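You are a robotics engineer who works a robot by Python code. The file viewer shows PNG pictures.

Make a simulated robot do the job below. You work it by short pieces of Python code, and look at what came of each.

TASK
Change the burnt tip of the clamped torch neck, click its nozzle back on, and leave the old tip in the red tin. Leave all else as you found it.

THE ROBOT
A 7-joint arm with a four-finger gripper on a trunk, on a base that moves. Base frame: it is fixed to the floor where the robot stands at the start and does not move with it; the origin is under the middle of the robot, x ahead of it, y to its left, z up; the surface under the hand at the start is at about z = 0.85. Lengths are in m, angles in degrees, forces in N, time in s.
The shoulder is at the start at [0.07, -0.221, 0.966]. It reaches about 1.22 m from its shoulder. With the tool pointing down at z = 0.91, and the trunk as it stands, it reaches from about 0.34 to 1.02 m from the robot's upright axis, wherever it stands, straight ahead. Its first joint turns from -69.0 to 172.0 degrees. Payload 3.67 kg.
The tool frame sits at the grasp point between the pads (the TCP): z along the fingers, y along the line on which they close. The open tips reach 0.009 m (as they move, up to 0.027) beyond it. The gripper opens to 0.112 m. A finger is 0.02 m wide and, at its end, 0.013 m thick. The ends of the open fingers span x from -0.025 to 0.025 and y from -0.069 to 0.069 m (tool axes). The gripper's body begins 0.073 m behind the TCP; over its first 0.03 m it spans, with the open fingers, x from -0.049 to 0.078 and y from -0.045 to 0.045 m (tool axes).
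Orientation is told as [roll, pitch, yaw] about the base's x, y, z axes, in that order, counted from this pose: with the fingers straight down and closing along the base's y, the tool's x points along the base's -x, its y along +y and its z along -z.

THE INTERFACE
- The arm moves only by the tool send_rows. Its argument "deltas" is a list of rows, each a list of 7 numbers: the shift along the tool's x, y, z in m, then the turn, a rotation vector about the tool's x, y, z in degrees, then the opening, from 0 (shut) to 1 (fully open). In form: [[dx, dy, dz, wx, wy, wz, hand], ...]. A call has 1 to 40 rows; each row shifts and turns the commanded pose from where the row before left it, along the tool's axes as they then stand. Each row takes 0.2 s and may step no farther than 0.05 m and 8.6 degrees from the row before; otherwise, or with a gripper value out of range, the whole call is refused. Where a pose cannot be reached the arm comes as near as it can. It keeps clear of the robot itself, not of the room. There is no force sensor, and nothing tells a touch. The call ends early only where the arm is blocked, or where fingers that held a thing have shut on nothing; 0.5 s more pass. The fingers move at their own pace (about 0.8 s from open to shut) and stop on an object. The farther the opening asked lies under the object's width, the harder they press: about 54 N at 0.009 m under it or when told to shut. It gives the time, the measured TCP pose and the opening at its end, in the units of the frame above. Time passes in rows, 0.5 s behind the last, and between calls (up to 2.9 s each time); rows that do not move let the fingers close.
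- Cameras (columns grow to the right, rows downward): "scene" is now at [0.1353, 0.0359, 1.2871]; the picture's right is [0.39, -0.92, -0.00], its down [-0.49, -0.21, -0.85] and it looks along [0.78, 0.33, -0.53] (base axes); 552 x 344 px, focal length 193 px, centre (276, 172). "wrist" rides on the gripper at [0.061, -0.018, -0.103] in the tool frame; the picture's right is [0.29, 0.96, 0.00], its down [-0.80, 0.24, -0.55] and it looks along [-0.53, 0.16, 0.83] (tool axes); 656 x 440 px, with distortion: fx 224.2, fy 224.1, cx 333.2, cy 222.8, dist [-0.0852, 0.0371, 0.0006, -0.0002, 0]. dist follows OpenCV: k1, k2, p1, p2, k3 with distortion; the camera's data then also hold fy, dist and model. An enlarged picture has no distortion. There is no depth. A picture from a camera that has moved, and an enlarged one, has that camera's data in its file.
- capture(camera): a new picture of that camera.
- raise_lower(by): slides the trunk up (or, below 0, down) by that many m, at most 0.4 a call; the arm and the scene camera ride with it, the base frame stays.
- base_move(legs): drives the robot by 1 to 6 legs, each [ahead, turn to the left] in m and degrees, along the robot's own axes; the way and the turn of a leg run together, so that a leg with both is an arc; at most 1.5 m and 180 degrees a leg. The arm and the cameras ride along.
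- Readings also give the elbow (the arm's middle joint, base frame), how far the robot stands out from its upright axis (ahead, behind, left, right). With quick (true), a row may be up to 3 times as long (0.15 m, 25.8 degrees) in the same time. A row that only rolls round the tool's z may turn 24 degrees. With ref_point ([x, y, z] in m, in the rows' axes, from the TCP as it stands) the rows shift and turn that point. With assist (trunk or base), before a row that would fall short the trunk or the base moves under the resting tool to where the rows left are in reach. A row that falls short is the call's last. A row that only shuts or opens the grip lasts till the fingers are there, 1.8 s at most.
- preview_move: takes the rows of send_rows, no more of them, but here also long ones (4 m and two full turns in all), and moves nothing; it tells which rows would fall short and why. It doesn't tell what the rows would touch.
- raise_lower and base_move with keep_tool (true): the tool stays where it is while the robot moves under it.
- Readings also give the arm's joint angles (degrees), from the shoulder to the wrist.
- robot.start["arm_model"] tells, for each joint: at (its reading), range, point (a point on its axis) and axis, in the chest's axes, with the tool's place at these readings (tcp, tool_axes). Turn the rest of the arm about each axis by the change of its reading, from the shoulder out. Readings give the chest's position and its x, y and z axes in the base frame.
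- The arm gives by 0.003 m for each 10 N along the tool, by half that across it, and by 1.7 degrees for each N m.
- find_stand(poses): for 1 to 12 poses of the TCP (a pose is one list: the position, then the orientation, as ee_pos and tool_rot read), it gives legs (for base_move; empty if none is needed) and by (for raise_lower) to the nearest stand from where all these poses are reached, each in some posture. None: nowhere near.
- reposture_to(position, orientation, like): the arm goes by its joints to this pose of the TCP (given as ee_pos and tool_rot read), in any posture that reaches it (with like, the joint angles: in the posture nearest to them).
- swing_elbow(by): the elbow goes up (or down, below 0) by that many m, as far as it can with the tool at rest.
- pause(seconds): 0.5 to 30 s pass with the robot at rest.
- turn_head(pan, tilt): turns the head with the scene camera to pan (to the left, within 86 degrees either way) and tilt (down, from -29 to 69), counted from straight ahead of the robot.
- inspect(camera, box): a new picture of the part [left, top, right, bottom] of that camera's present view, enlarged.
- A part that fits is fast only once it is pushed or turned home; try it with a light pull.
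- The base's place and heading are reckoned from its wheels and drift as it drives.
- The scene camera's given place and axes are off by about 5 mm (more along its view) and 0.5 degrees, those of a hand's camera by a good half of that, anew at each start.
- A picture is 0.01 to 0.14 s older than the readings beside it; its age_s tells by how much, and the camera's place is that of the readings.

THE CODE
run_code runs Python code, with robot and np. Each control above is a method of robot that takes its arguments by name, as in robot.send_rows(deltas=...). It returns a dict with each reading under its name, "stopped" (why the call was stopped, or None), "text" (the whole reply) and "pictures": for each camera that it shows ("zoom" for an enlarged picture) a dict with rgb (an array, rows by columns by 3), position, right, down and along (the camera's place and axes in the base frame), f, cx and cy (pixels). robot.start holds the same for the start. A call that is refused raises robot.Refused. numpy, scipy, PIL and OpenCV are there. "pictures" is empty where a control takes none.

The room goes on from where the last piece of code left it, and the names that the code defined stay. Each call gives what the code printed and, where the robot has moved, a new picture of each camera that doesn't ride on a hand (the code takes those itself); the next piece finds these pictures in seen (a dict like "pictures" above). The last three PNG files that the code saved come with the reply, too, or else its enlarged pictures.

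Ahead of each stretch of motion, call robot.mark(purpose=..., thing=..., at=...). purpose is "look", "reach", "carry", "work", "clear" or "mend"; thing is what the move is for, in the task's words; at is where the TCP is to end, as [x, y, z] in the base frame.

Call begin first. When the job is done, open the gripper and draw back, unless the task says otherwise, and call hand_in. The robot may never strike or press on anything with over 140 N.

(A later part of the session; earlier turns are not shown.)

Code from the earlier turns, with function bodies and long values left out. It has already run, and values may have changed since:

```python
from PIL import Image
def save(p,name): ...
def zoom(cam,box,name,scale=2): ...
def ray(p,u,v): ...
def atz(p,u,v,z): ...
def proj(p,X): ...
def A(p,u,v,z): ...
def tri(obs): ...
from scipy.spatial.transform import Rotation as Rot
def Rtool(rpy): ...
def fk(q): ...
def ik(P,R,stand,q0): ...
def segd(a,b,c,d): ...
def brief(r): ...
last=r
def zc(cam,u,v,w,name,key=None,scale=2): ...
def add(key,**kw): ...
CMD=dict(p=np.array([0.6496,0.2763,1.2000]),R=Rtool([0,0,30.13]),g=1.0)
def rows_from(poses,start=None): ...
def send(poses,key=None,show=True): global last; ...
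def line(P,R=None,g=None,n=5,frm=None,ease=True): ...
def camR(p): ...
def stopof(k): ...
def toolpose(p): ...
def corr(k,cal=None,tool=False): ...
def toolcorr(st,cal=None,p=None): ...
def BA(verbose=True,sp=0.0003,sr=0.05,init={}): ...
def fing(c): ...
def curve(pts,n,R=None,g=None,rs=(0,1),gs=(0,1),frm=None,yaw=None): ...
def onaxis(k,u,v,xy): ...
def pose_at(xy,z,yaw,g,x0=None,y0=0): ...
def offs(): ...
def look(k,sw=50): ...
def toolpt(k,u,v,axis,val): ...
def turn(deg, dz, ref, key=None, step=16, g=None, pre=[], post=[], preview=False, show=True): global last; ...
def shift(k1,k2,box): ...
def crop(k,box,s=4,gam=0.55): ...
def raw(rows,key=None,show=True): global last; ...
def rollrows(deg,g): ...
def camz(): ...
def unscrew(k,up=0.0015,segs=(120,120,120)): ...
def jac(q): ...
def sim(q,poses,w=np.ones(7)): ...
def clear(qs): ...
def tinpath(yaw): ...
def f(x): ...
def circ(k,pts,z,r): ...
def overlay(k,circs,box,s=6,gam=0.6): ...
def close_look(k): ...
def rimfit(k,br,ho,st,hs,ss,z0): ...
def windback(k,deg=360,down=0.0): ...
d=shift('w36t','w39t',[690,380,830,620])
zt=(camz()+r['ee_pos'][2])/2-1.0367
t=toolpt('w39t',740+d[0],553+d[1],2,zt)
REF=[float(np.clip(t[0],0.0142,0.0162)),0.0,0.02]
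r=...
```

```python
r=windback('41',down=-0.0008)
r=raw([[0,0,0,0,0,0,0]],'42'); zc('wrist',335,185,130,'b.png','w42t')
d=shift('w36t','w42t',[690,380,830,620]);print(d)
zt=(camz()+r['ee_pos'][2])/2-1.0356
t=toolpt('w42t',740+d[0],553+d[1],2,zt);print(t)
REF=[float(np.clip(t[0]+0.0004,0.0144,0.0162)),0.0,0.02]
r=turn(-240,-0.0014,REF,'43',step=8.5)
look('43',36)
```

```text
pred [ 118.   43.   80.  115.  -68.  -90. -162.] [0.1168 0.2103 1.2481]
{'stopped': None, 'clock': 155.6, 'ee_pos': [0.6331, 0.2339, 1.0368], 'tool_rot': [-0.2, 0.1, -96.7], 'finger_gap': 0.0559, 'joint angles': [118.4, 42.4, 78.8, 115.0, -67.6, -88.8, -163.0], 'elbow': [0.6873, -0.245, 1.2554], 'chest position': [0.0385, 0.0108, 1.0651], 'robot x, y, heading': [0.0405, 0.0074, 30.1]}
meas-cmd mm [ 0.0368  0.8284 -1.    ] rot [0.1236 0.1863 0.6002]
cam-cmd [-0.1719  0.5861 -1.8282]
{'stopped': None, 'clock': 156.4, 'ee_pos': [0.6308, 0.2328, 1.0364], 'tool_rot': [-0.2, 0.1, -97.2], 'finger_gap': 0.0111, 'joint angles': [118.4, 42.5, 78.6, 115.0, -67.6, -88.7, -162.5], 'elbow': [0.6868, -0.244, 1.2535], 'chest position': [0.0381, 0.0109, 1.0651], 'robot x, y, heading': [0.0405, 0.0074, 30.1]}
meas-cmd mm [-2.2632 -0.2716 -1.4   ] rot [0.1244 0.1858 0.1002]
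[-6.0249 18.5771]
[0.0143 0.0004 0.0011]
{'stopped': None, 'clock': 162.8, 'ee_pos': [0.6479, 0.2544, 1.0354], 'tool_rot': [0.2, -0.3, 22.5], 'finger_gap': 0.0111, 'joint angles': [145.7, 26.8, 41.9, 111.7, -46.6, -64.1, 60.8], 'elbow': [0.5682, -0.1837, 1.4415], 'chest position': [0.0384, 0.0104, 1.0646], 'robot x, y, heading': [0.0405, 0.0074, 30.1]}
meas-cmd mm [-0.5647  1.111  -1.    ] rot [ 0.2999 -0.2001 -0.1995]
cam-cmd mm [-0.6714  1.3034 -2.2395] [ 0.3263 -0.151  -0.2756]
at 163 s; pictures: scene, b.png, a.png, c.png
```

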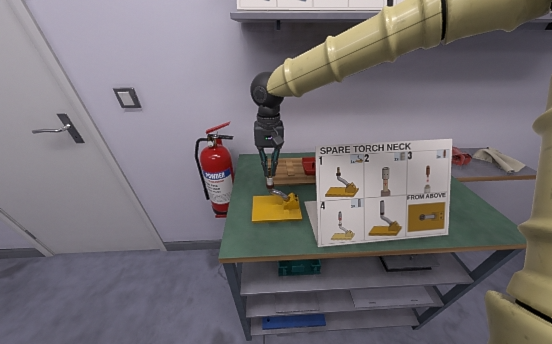

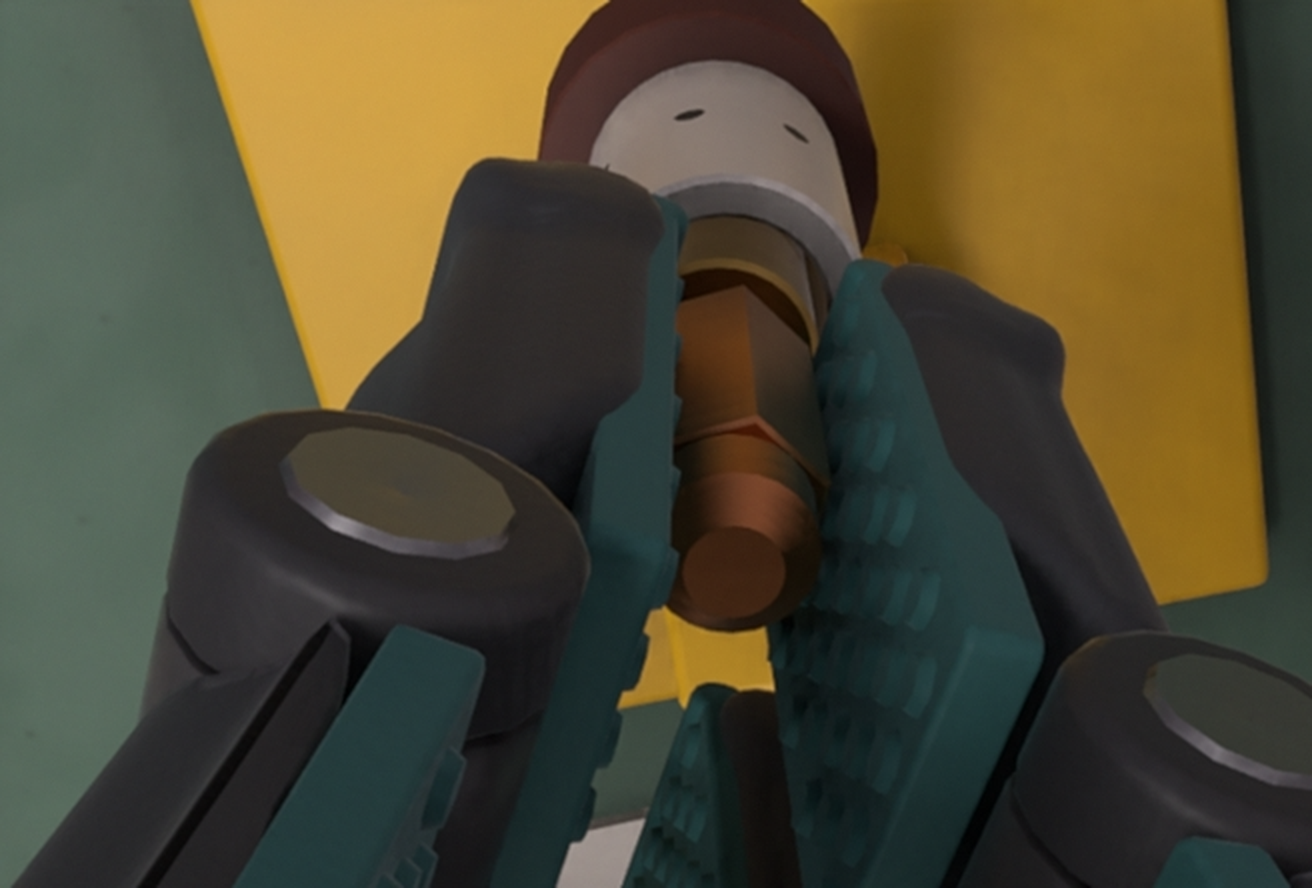

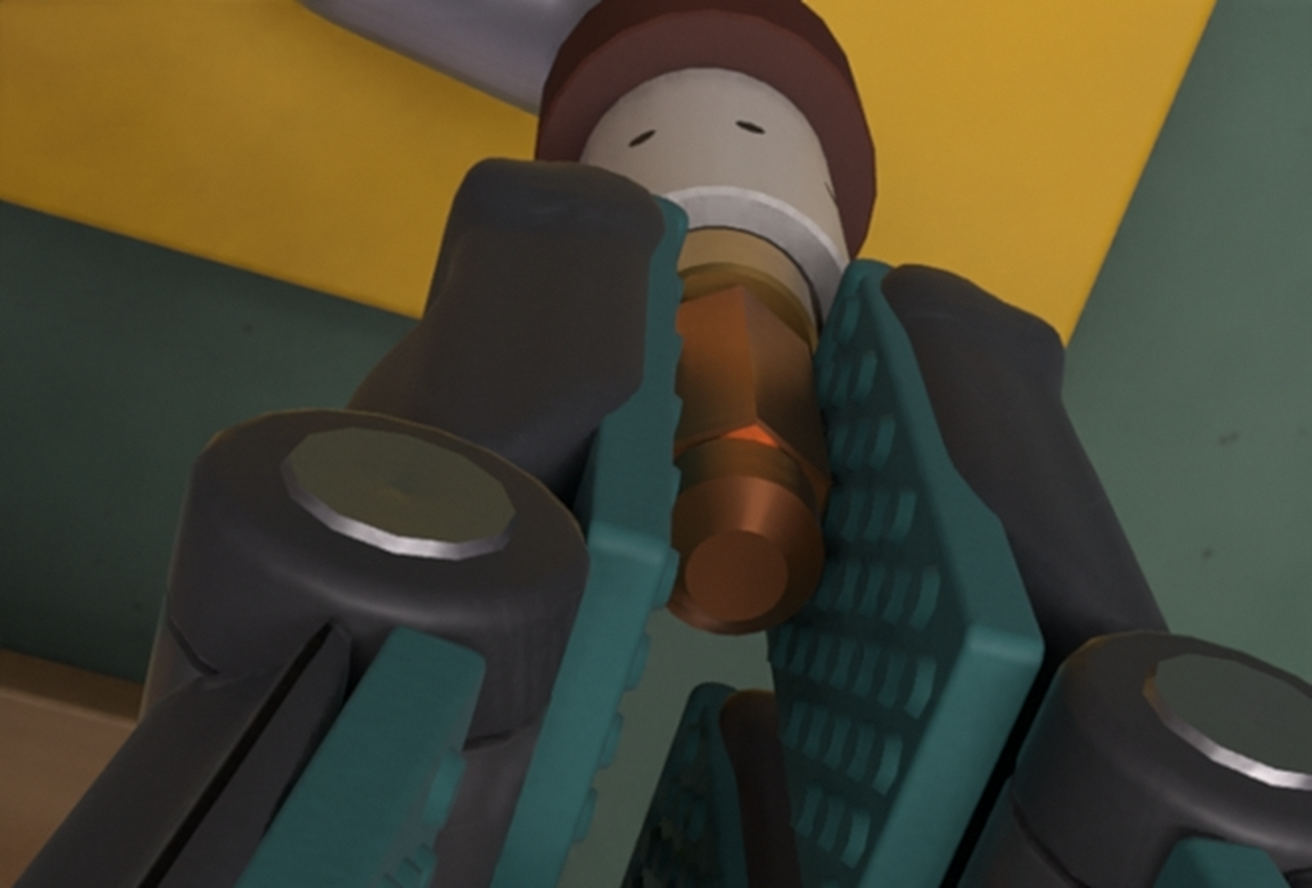

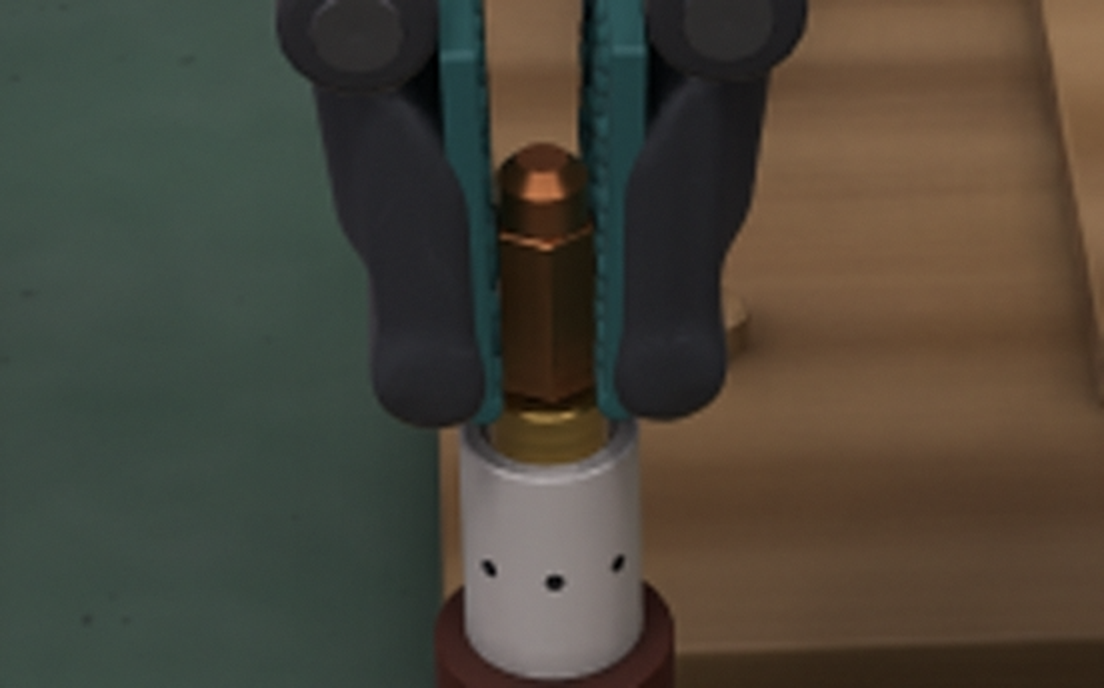

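```python
zc('scene',270,174,14,'d.png','s43z')
r=turn(-120,-0.0004,REF,'44',step=8.5)
look('44')
cs=[crop(k,[660,200,860,360],4,0.5) for k in('w8t','w9t','w12t','w42t','w43t','w44t')]
Image.fromarray(np.vstack([np.hstack(cs[:3]),np.hstack(cs[3:])])).save('c.png')
```

```text
{'stopped': None, 'clock': 166.4, 'ee_pos': [0.6314, 0.2334, 1.0364], 'tool_rot': [0.1, 0.1, -97.3], 'finger_gap': 0.0111, 'joint angles': [160.9, 5.8, 18.3, 115.2, -14.8, -49.0, 152.9], 'elbow': [0.406, -0.083, 1.5437], 'chest position': [0.0383, 0.0103, 1.065], 'robot x, y, heading': [0.0405, 0.0074, 30.1]}
meas-cmd mm [-1.6632  0.3284  0.4   ] rot [ 0.0865 -0.1119 -0.0001]
cam-cmd mm [-0.623   1.1675  0.2568] [ 0.1498 -0.11    0.0153]
at 166 s; pictures: scene, d.png, a.png, c.png
```

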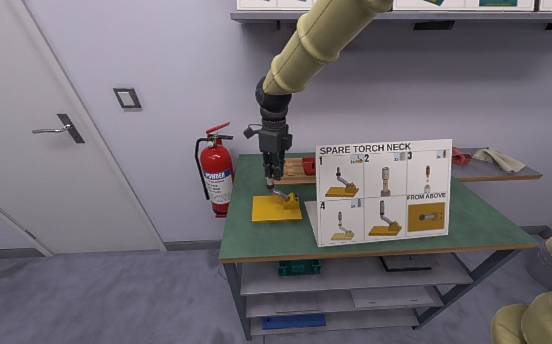

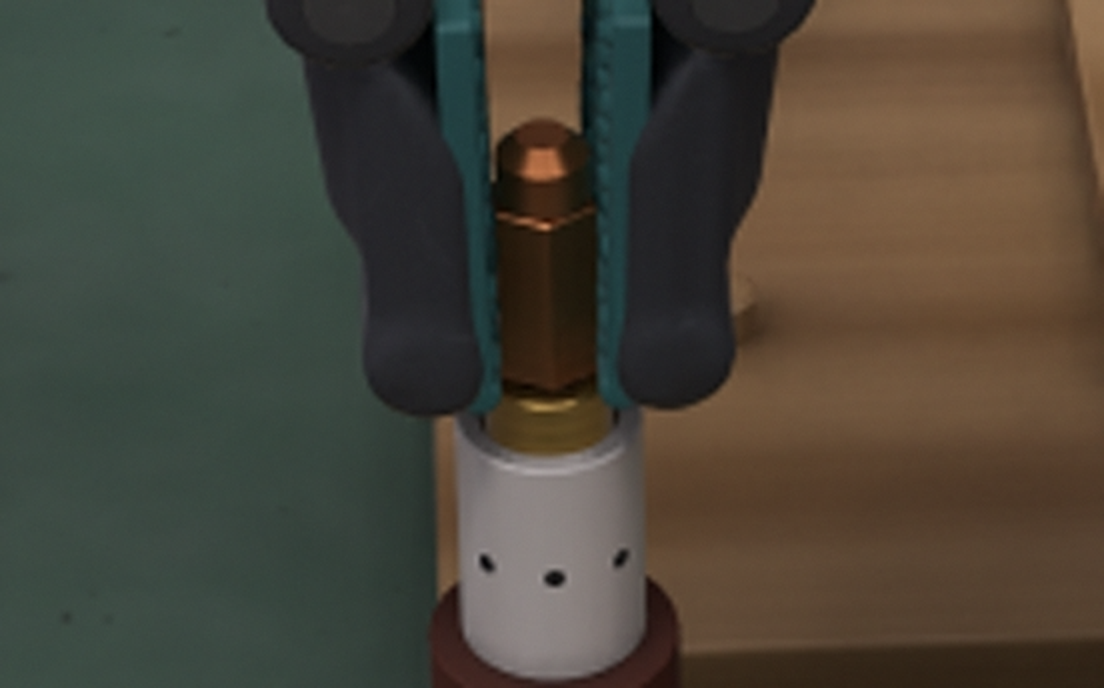

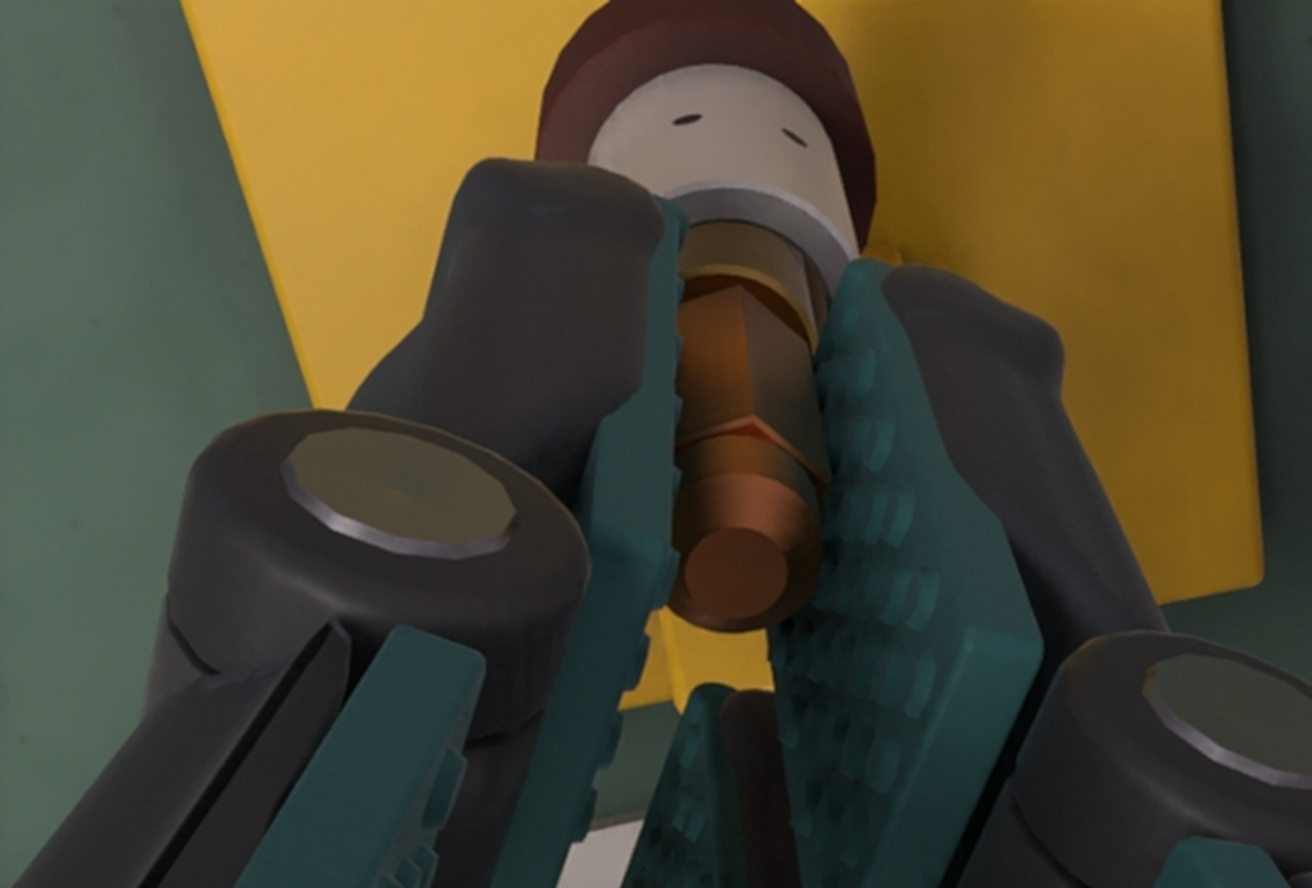

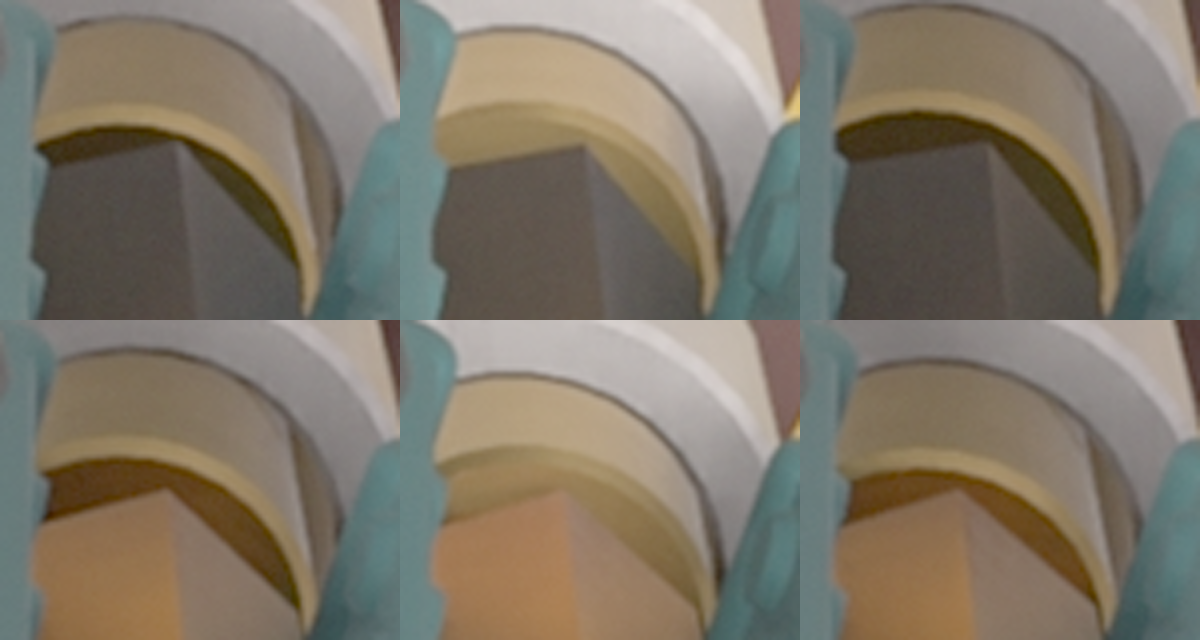

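```python
r=windback('45',deg=360,down=-0.0018)
r=raw([[0,0,0,0,0,0,0]],'46'); zc('wrist',335,185,130,'b.png','w46t')
d=shift('w42t','w46t',[690,450,830,630]);print(d)
zt=(camz()+r['ee_pos'][2])/2-1.0346
t=toolpt('w46t',734+d[0],572+d[1],2,zt);print(t)
REF=[float(np.clip(t[0]+0.0004,0.0144,0.0162)),0.0,0.02]
r=turn(-240,-0.0012,REF,'47',step=8.5)
look('47',14)
```

```text
pred [ 118.   42.   79.  115.  -68.  -89. -162.] [0.1168 0.211  1.2513]
{'stopped': None, 'clock': 170.9, 'ee_pos': [0.6325, 0.2323, 1.039], 'tool_rot': [-0.2, 0.2, -96.9], 'finger_gap': 0.0558, 'joint angles': [119.1, 42.4, 78.3, 114.9, -67.2, -88.6, -162.9], 'elbow': [0.6865, -0.2482, 1.2568], 'chest position': [0.0388, 0.0101, 1.0642], 'robot x, y, heading': [0.0405, 0.0074, 30.1]}
meas-cmd mm [-0.5632 -0.7716  1.2   ] rot [0.2232 0.1737 0.4003]
cam-cmd [-0.6901  1.0267  1.1243]
{'stopped': None, 'clock': 171.6, 'ee_pos': [0.6326, 0.2321, 1.0383], 'tool_rot': [-0.3, 0.2, -96.9], 'finger_gap': 0.0111, 'joint angles': [119.1, 42.4, 78.2, 114.9, -67.1, -88.5, -163.0], 'elbow': [0.6865, -0.2482, 1.2568], 'chest position': [0.0385, 0.0103, 1.0642], 'robot x, y, heading': [0.0405, 0.0074, 30.1]}
meas-cmd mm [-0.4632 -0.9716  0.5   ] rot [0.2355 0.273  0.4005]
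[ -0.7689 -31.155 ]
[0.0147 0.0003 0.0037]
{'stopped': None, 'clock': 178.0, 'ee_pos': [0.6473, 0.2548, 1.0377], 'tool_rot': [0.1, -0.3, 22.5], 'finger_gap': 0.0111, 'joint angles': [146.1, 26.4, 41.4, 111.6, -46.0, -63.9, 60.2], 'elbow': [0.5653, -0.1799, 1.444], 'chest position': [0.0388, 0.0105, 1.0647], 'robot x, y, heading': [0.0405, 0.0074, 30.1]}
meas-cmd mm [-1.6542  0.8684  1.1   ] rot [ 0.2076 -0.2385 -0.1997]
cam-cmd mm [0.3271 0.1898 1.118 ] [ 0.2775 -0.1417 -0.1407]
at 178 s; pictures: scene, b.png, a.png, c.png
```

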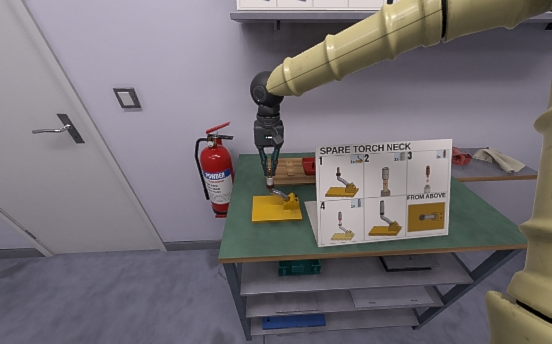

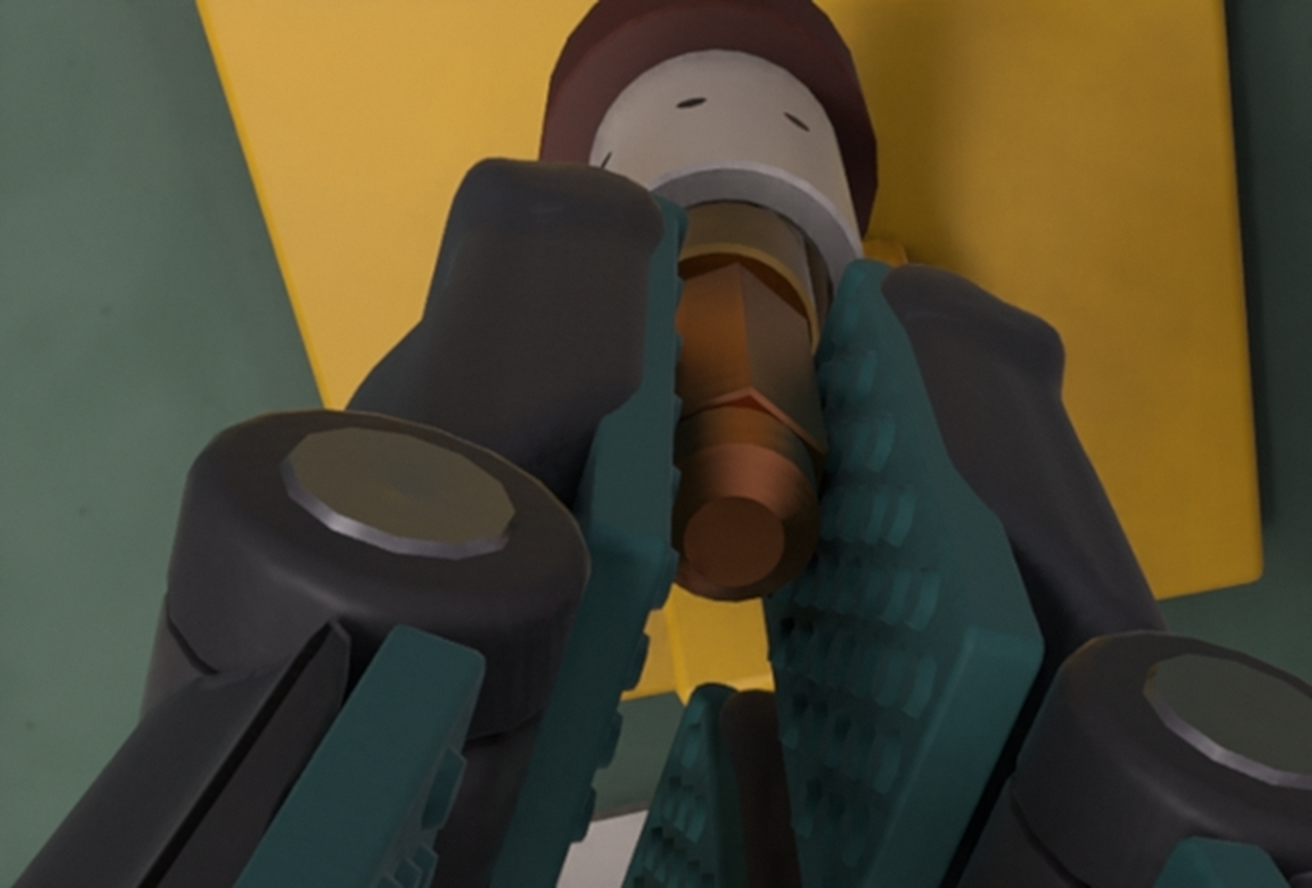

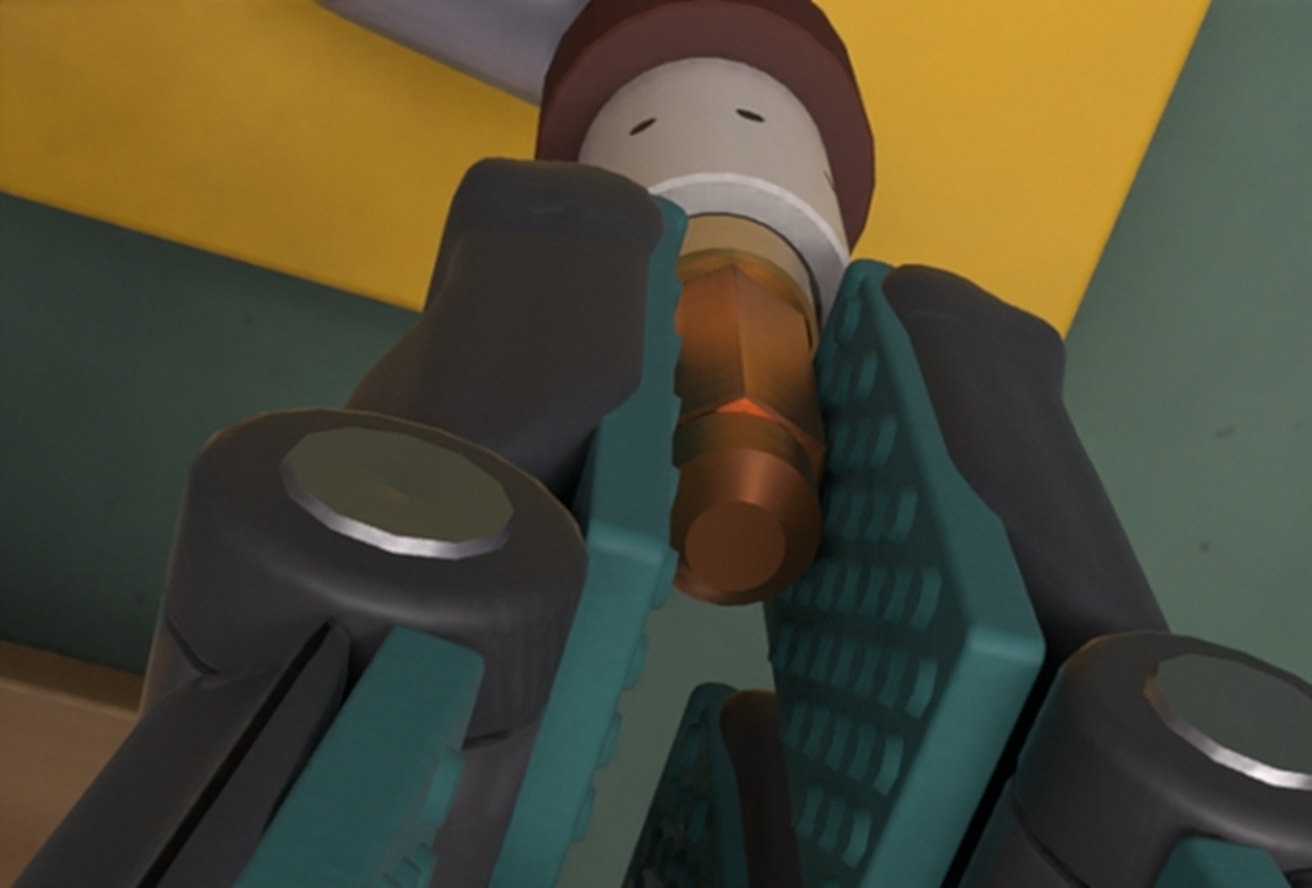

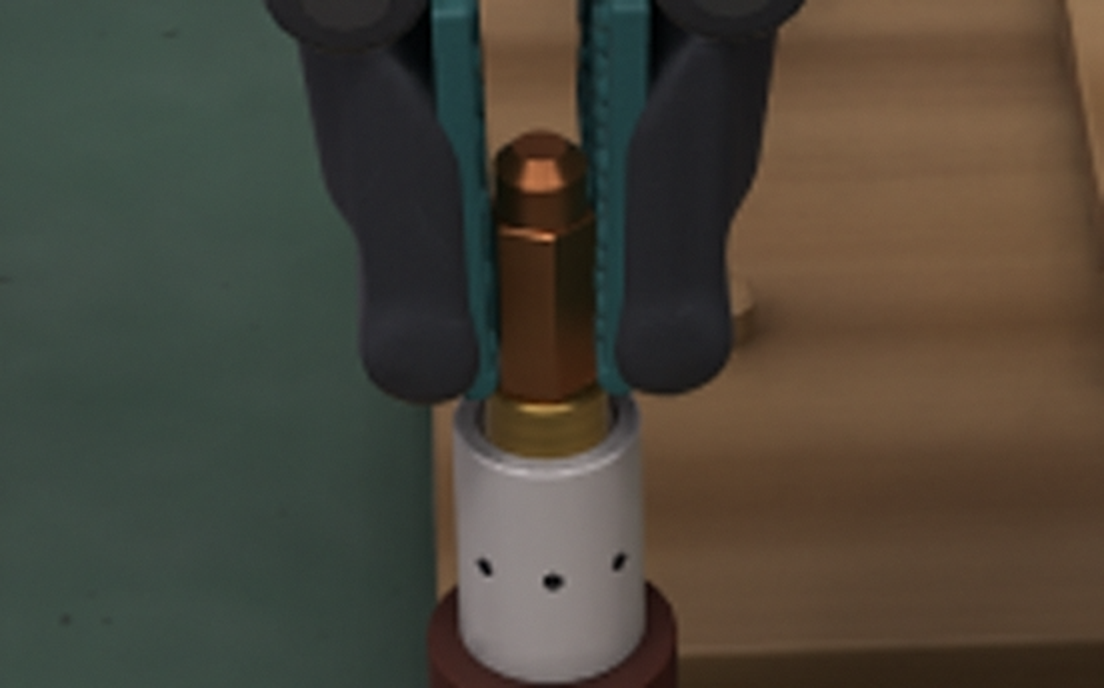

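```python
r=turn(-30,0.0,REF,'48',step=6)
look('48',14)
```

```text
{'stopped': None, 'clock': 179.5, 'ee_pos': [0.648, 0.2468, 1.038], 'tool_rot': [0.3, 0.1, -7.4], 'finger_gap': 0.0111, 'joint angles': [150.4, 22.7, 35.0, 112.1, -40.0, -59.8, 84.7], 'elbow': [0.5306, -0.1697, 1.4766], 'chest position': [0.0382, 0.0115, 1.0664], 'robot x, y, heading': [0.0405, 0.0074, 30.1]}
meas-cmd mm [-2.0043  0.6348  1.4   ] rot [ 0.3103  0.0608 -0.1003]
cam-cmd mm [0.347  0.5162 0.9767] [ 0.203   0.0555 -0.0995]
at 179 s; pictures: scene, a.png, c.png
```

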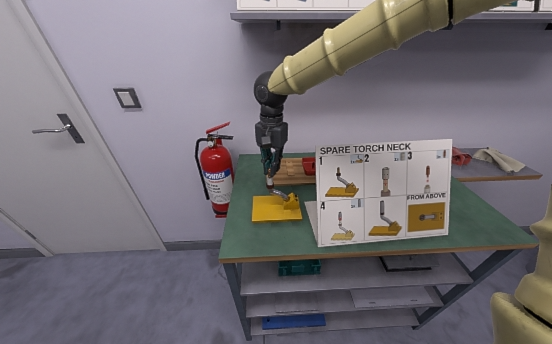

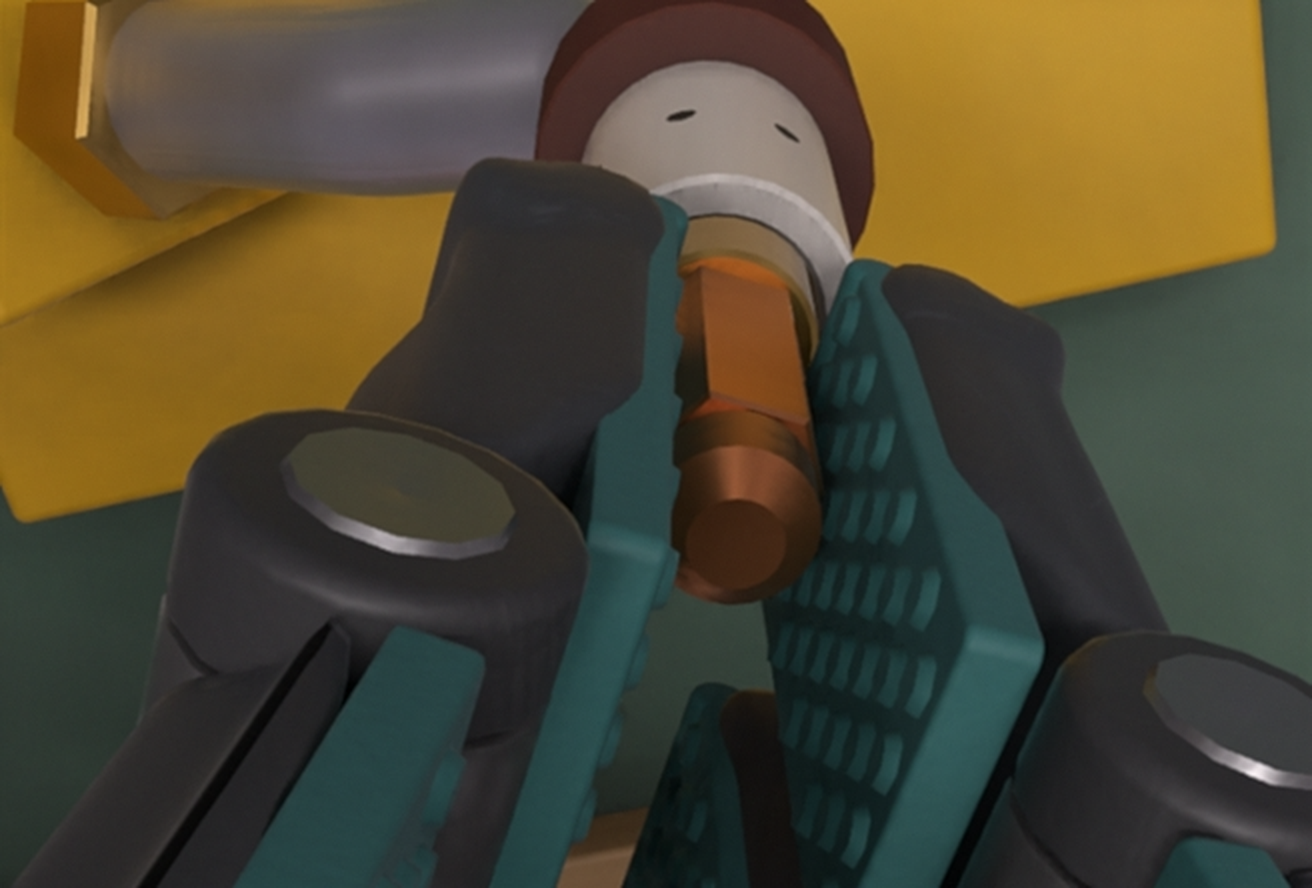

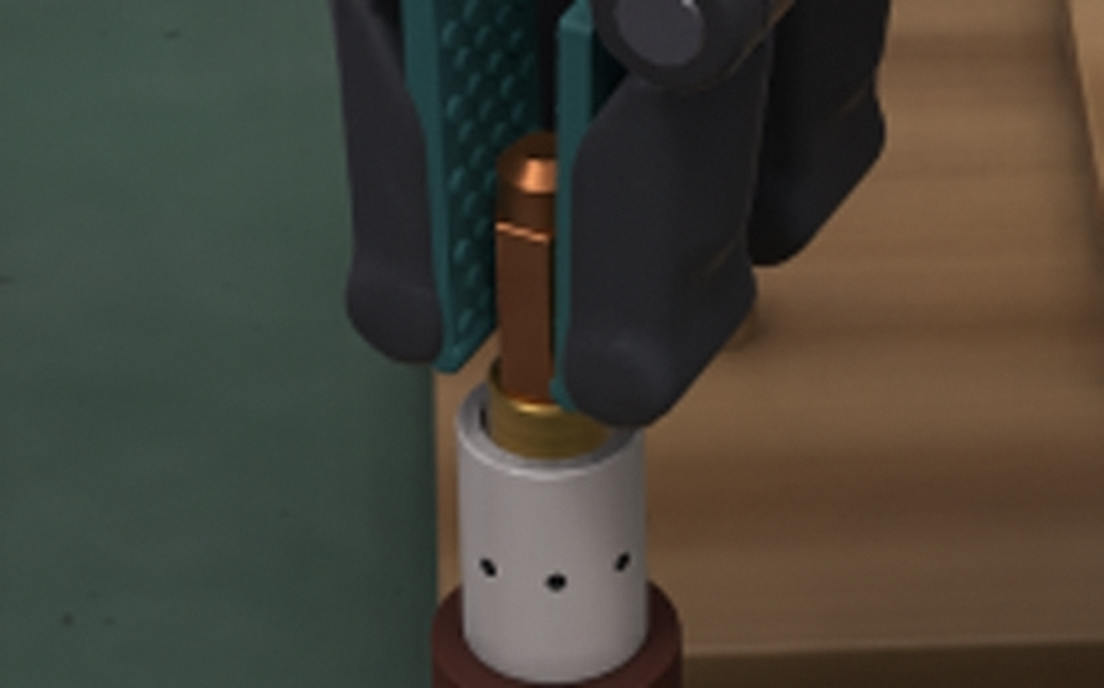

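```python
r=turn(-15,0.0,REF,'49',step=6)
zc('wrist',335,185,130,'b.png','w49t')
r=send(line(CMD['p']+[0,0,0.0042],n=2),'50')
look('50',14)
print(shift('w49t','w50t',[540,0,880,190]),shift('w49t','w50t',[690,280,820,600]))
```

```text
{'stopped': None, 'clock': 180.5, 'ee_pos': [0.6483, 0.2431, 1.0365], 'tool_rot': [0.1, 0.0, -21.8], 'finger_gap': 0.0111, 'joint angles': [152.5, 20.3, 31.9, 112.6, -36.7, -57.8, 96.2], 'elbow': [0.5102, -0.157, 1.4895], 'chest position': [0.0382, 0.0101, 1.0651], 'robot x, y, heading': [0.0405, 0.0074, 30.1]}
meas-cmd mm [-0.6947  0.756  -0.1   ] rot [ 0.0927 -0.0375  0.5   ]
{'stopped': None, 'clock': 181.0, 'ee_pos': [0.6483, 0.2431, 1.0366], 'tool_rot': [0.0, -0.2, -22.0], 'finger_gap': 0.0111, 'joint angles': [152.6, 20.2, 31.8, 112.6, -36.6, -57.9, 96.3], 'elbow': [0.5096, -0.1562, 1.4912], 'chest position': [0.0386, 0.0102, 1.0649], 'robot x, y, heading': [0.0405, 0.0074, 30.1]}
meas-cmd mm [-0.6947  0.756  -4.2   ] rot [-0.0754 -0.1852  0.3   ]
cam-cmd mm [-0.6241  0.5037 -2.5362] [-0.1116 -0.1374  0.2598]
[ 0.8548 -0.4806] [-0.1092  0.2869]
at 181 s; pictures: scene, b.png, a.png, c.png
```

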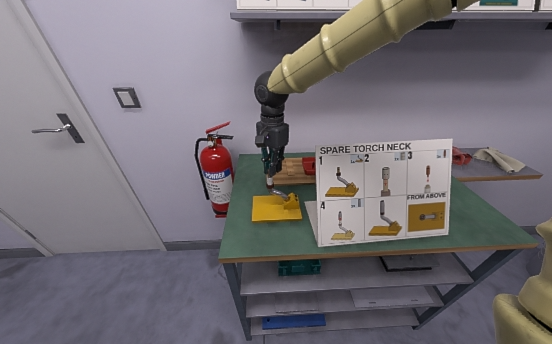

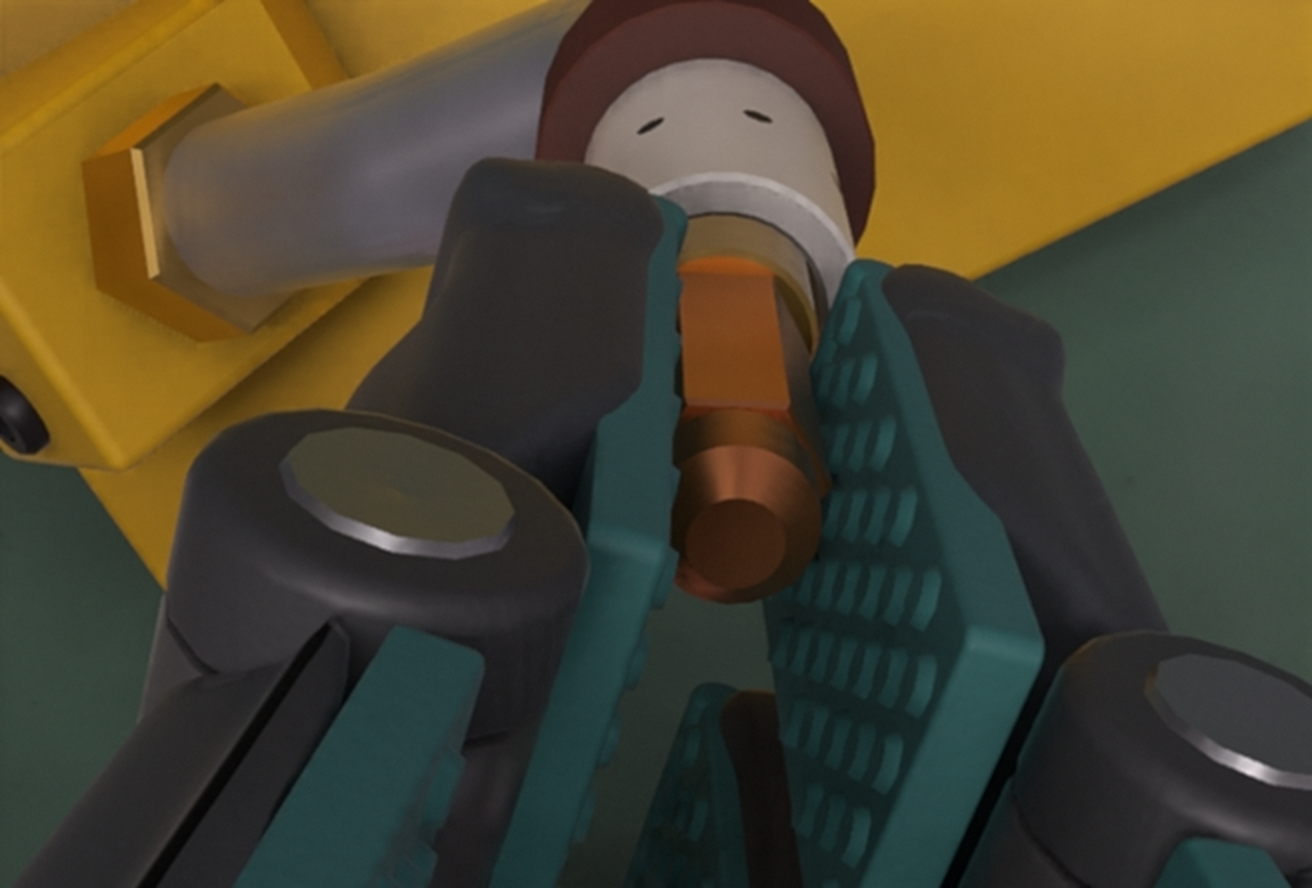

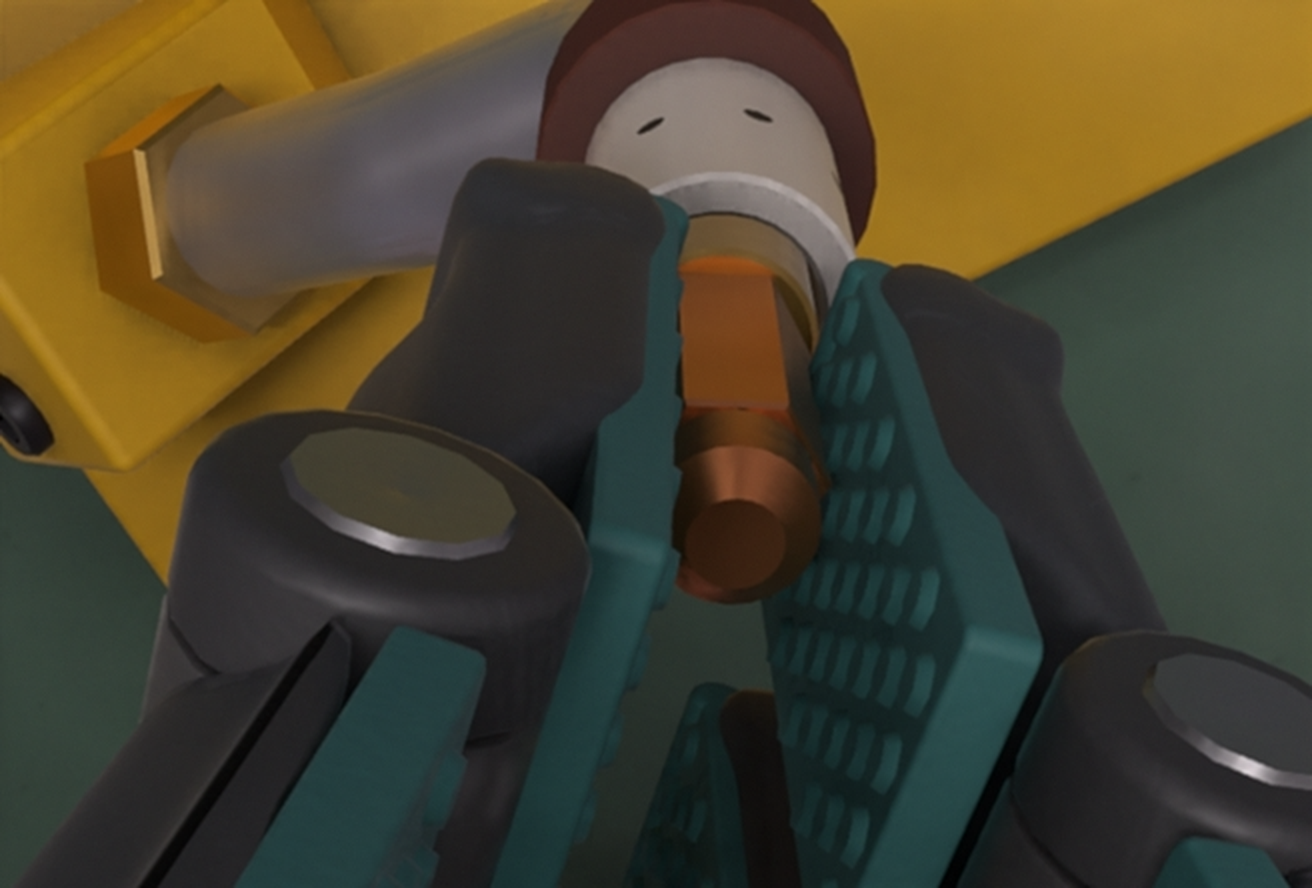

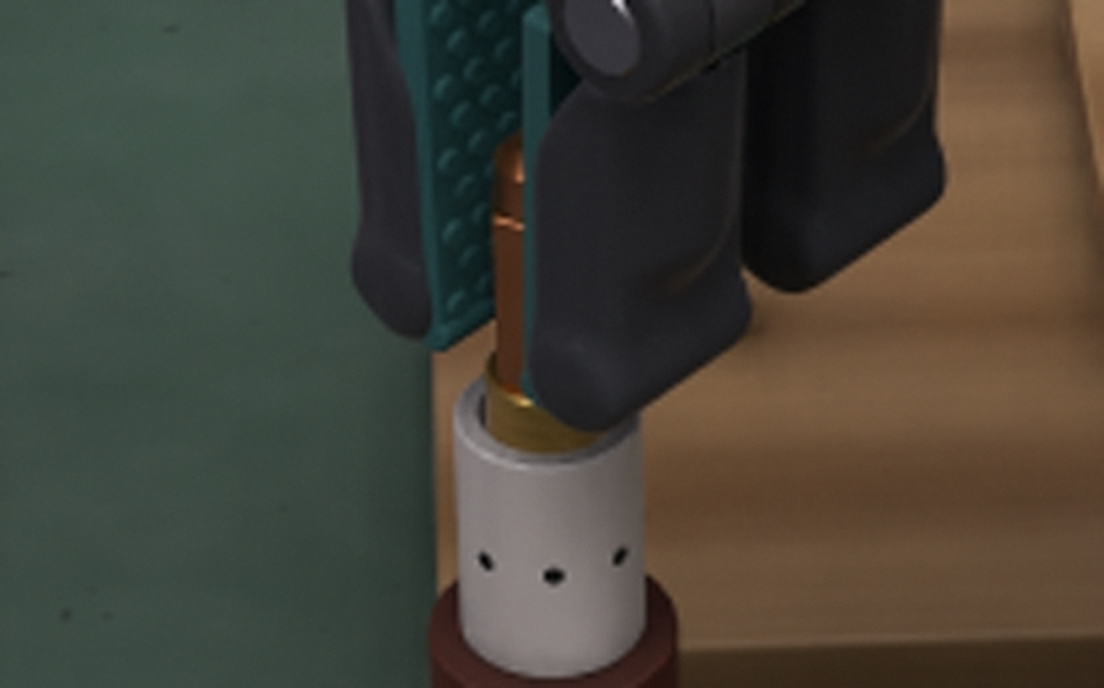

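```python
robot.mark(purpose='clear',thing='new tip',at=[0.649,0.243,1.075])
r=raw([[0,0,0.0034,0,0,0,0],[0,0,0,0,0,0,0.36]],'51')
zc('wrist',335,185,130,'b.png','w51t');print((toolcorr('51')[0]-CMD['p'])*1000)
c=CMD['p'].copy();R_=CMD['R'];NZ=toolcorr('6')[0].copy();print(NZ)
tg=np.r_[NZ[:2]+[0.0003,-0.0004],0.968]
ps=[(np.r_[c[:2],z],R_,0.36) for z in(1.046,1.062)]
ps+=curve([np.r_[c[:2],1.088],np.r_[c[:2]+0.3*(tg[:2]-c[:2]),1.08],tg+[0,0,0.035],tg],13,R=Rtool([0,0,23]),g=0.40,rs=(0.15,0.9),frm=ps[-1])
cl=clear(sim(last['joint angles'],ps+line(np.r_[tg[:2],0.9],frm=ps[-1],n=3))).min(0);print(cl);assert cl[0]>0.1 and cl[1]>0.1
robot.mark(purpose='reach',thing='nozzle',at=[float(v) for v in NZ])
r=send(ps,'52')
zc('wrist',320,190,400,'a.png','w52f');zc('scene',275,168,60,'c.png','s52')
print((toolcorr('52')[0]-CMD['p'])*1000)
```

```text
{'stopped': None, 'clock': 181.8, 'ee_pos': [0.6491, 0.2418, 1.0395], 'tool_rot': [0.1, -0.2, -22.0], 'finger_gap': 0.0403, 'joint angles': [152.7, 20.2, 31.8, 112.4, -36.5, -58.0, 96.2], 'elbow': [0.5096, -0.1562, 1.4912], 'chest position': [0.0383, 0.0099, 1.0652], 'robot x, y, heading': [0.0405, 0.0074, 30.1]}
meas-cmd mm [ 0.1053 -0.544   2.1   ] rot [ 0.0172 -0.2229  0.3002]
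[-0.7353  1.0852  1.8463]
[0.9053 0.3292 0.9002]
[0.1212 0.1099 1.2915]
{'stopped': None, 'clock': 185.2, 'ee_pos': [0.9038, 0.3288, 0.9696], 'tool_rot': [-0.3, 0.0, 22.9], 'finger_gap': 0.0435, 'joint angles': [124.0, 19.6, 41.0, 72.3, -46.5, -71.5, 38.2], 'elbow': [0.6573, -0.0607, 1.3201], 'chest position': [0.0381, 0.0099, 1.0654], 'robot x, y, heading': [0.0405, 0.0074, 30.1]}
meas-cmd mm [-1.819  0.042  1.6  ] rot [-0.2763 -0.117  -0.1   ]
[-1.1105  0.632   1.7124]
at 185 s; pictures: scene, b.png, a.png, c.png
```

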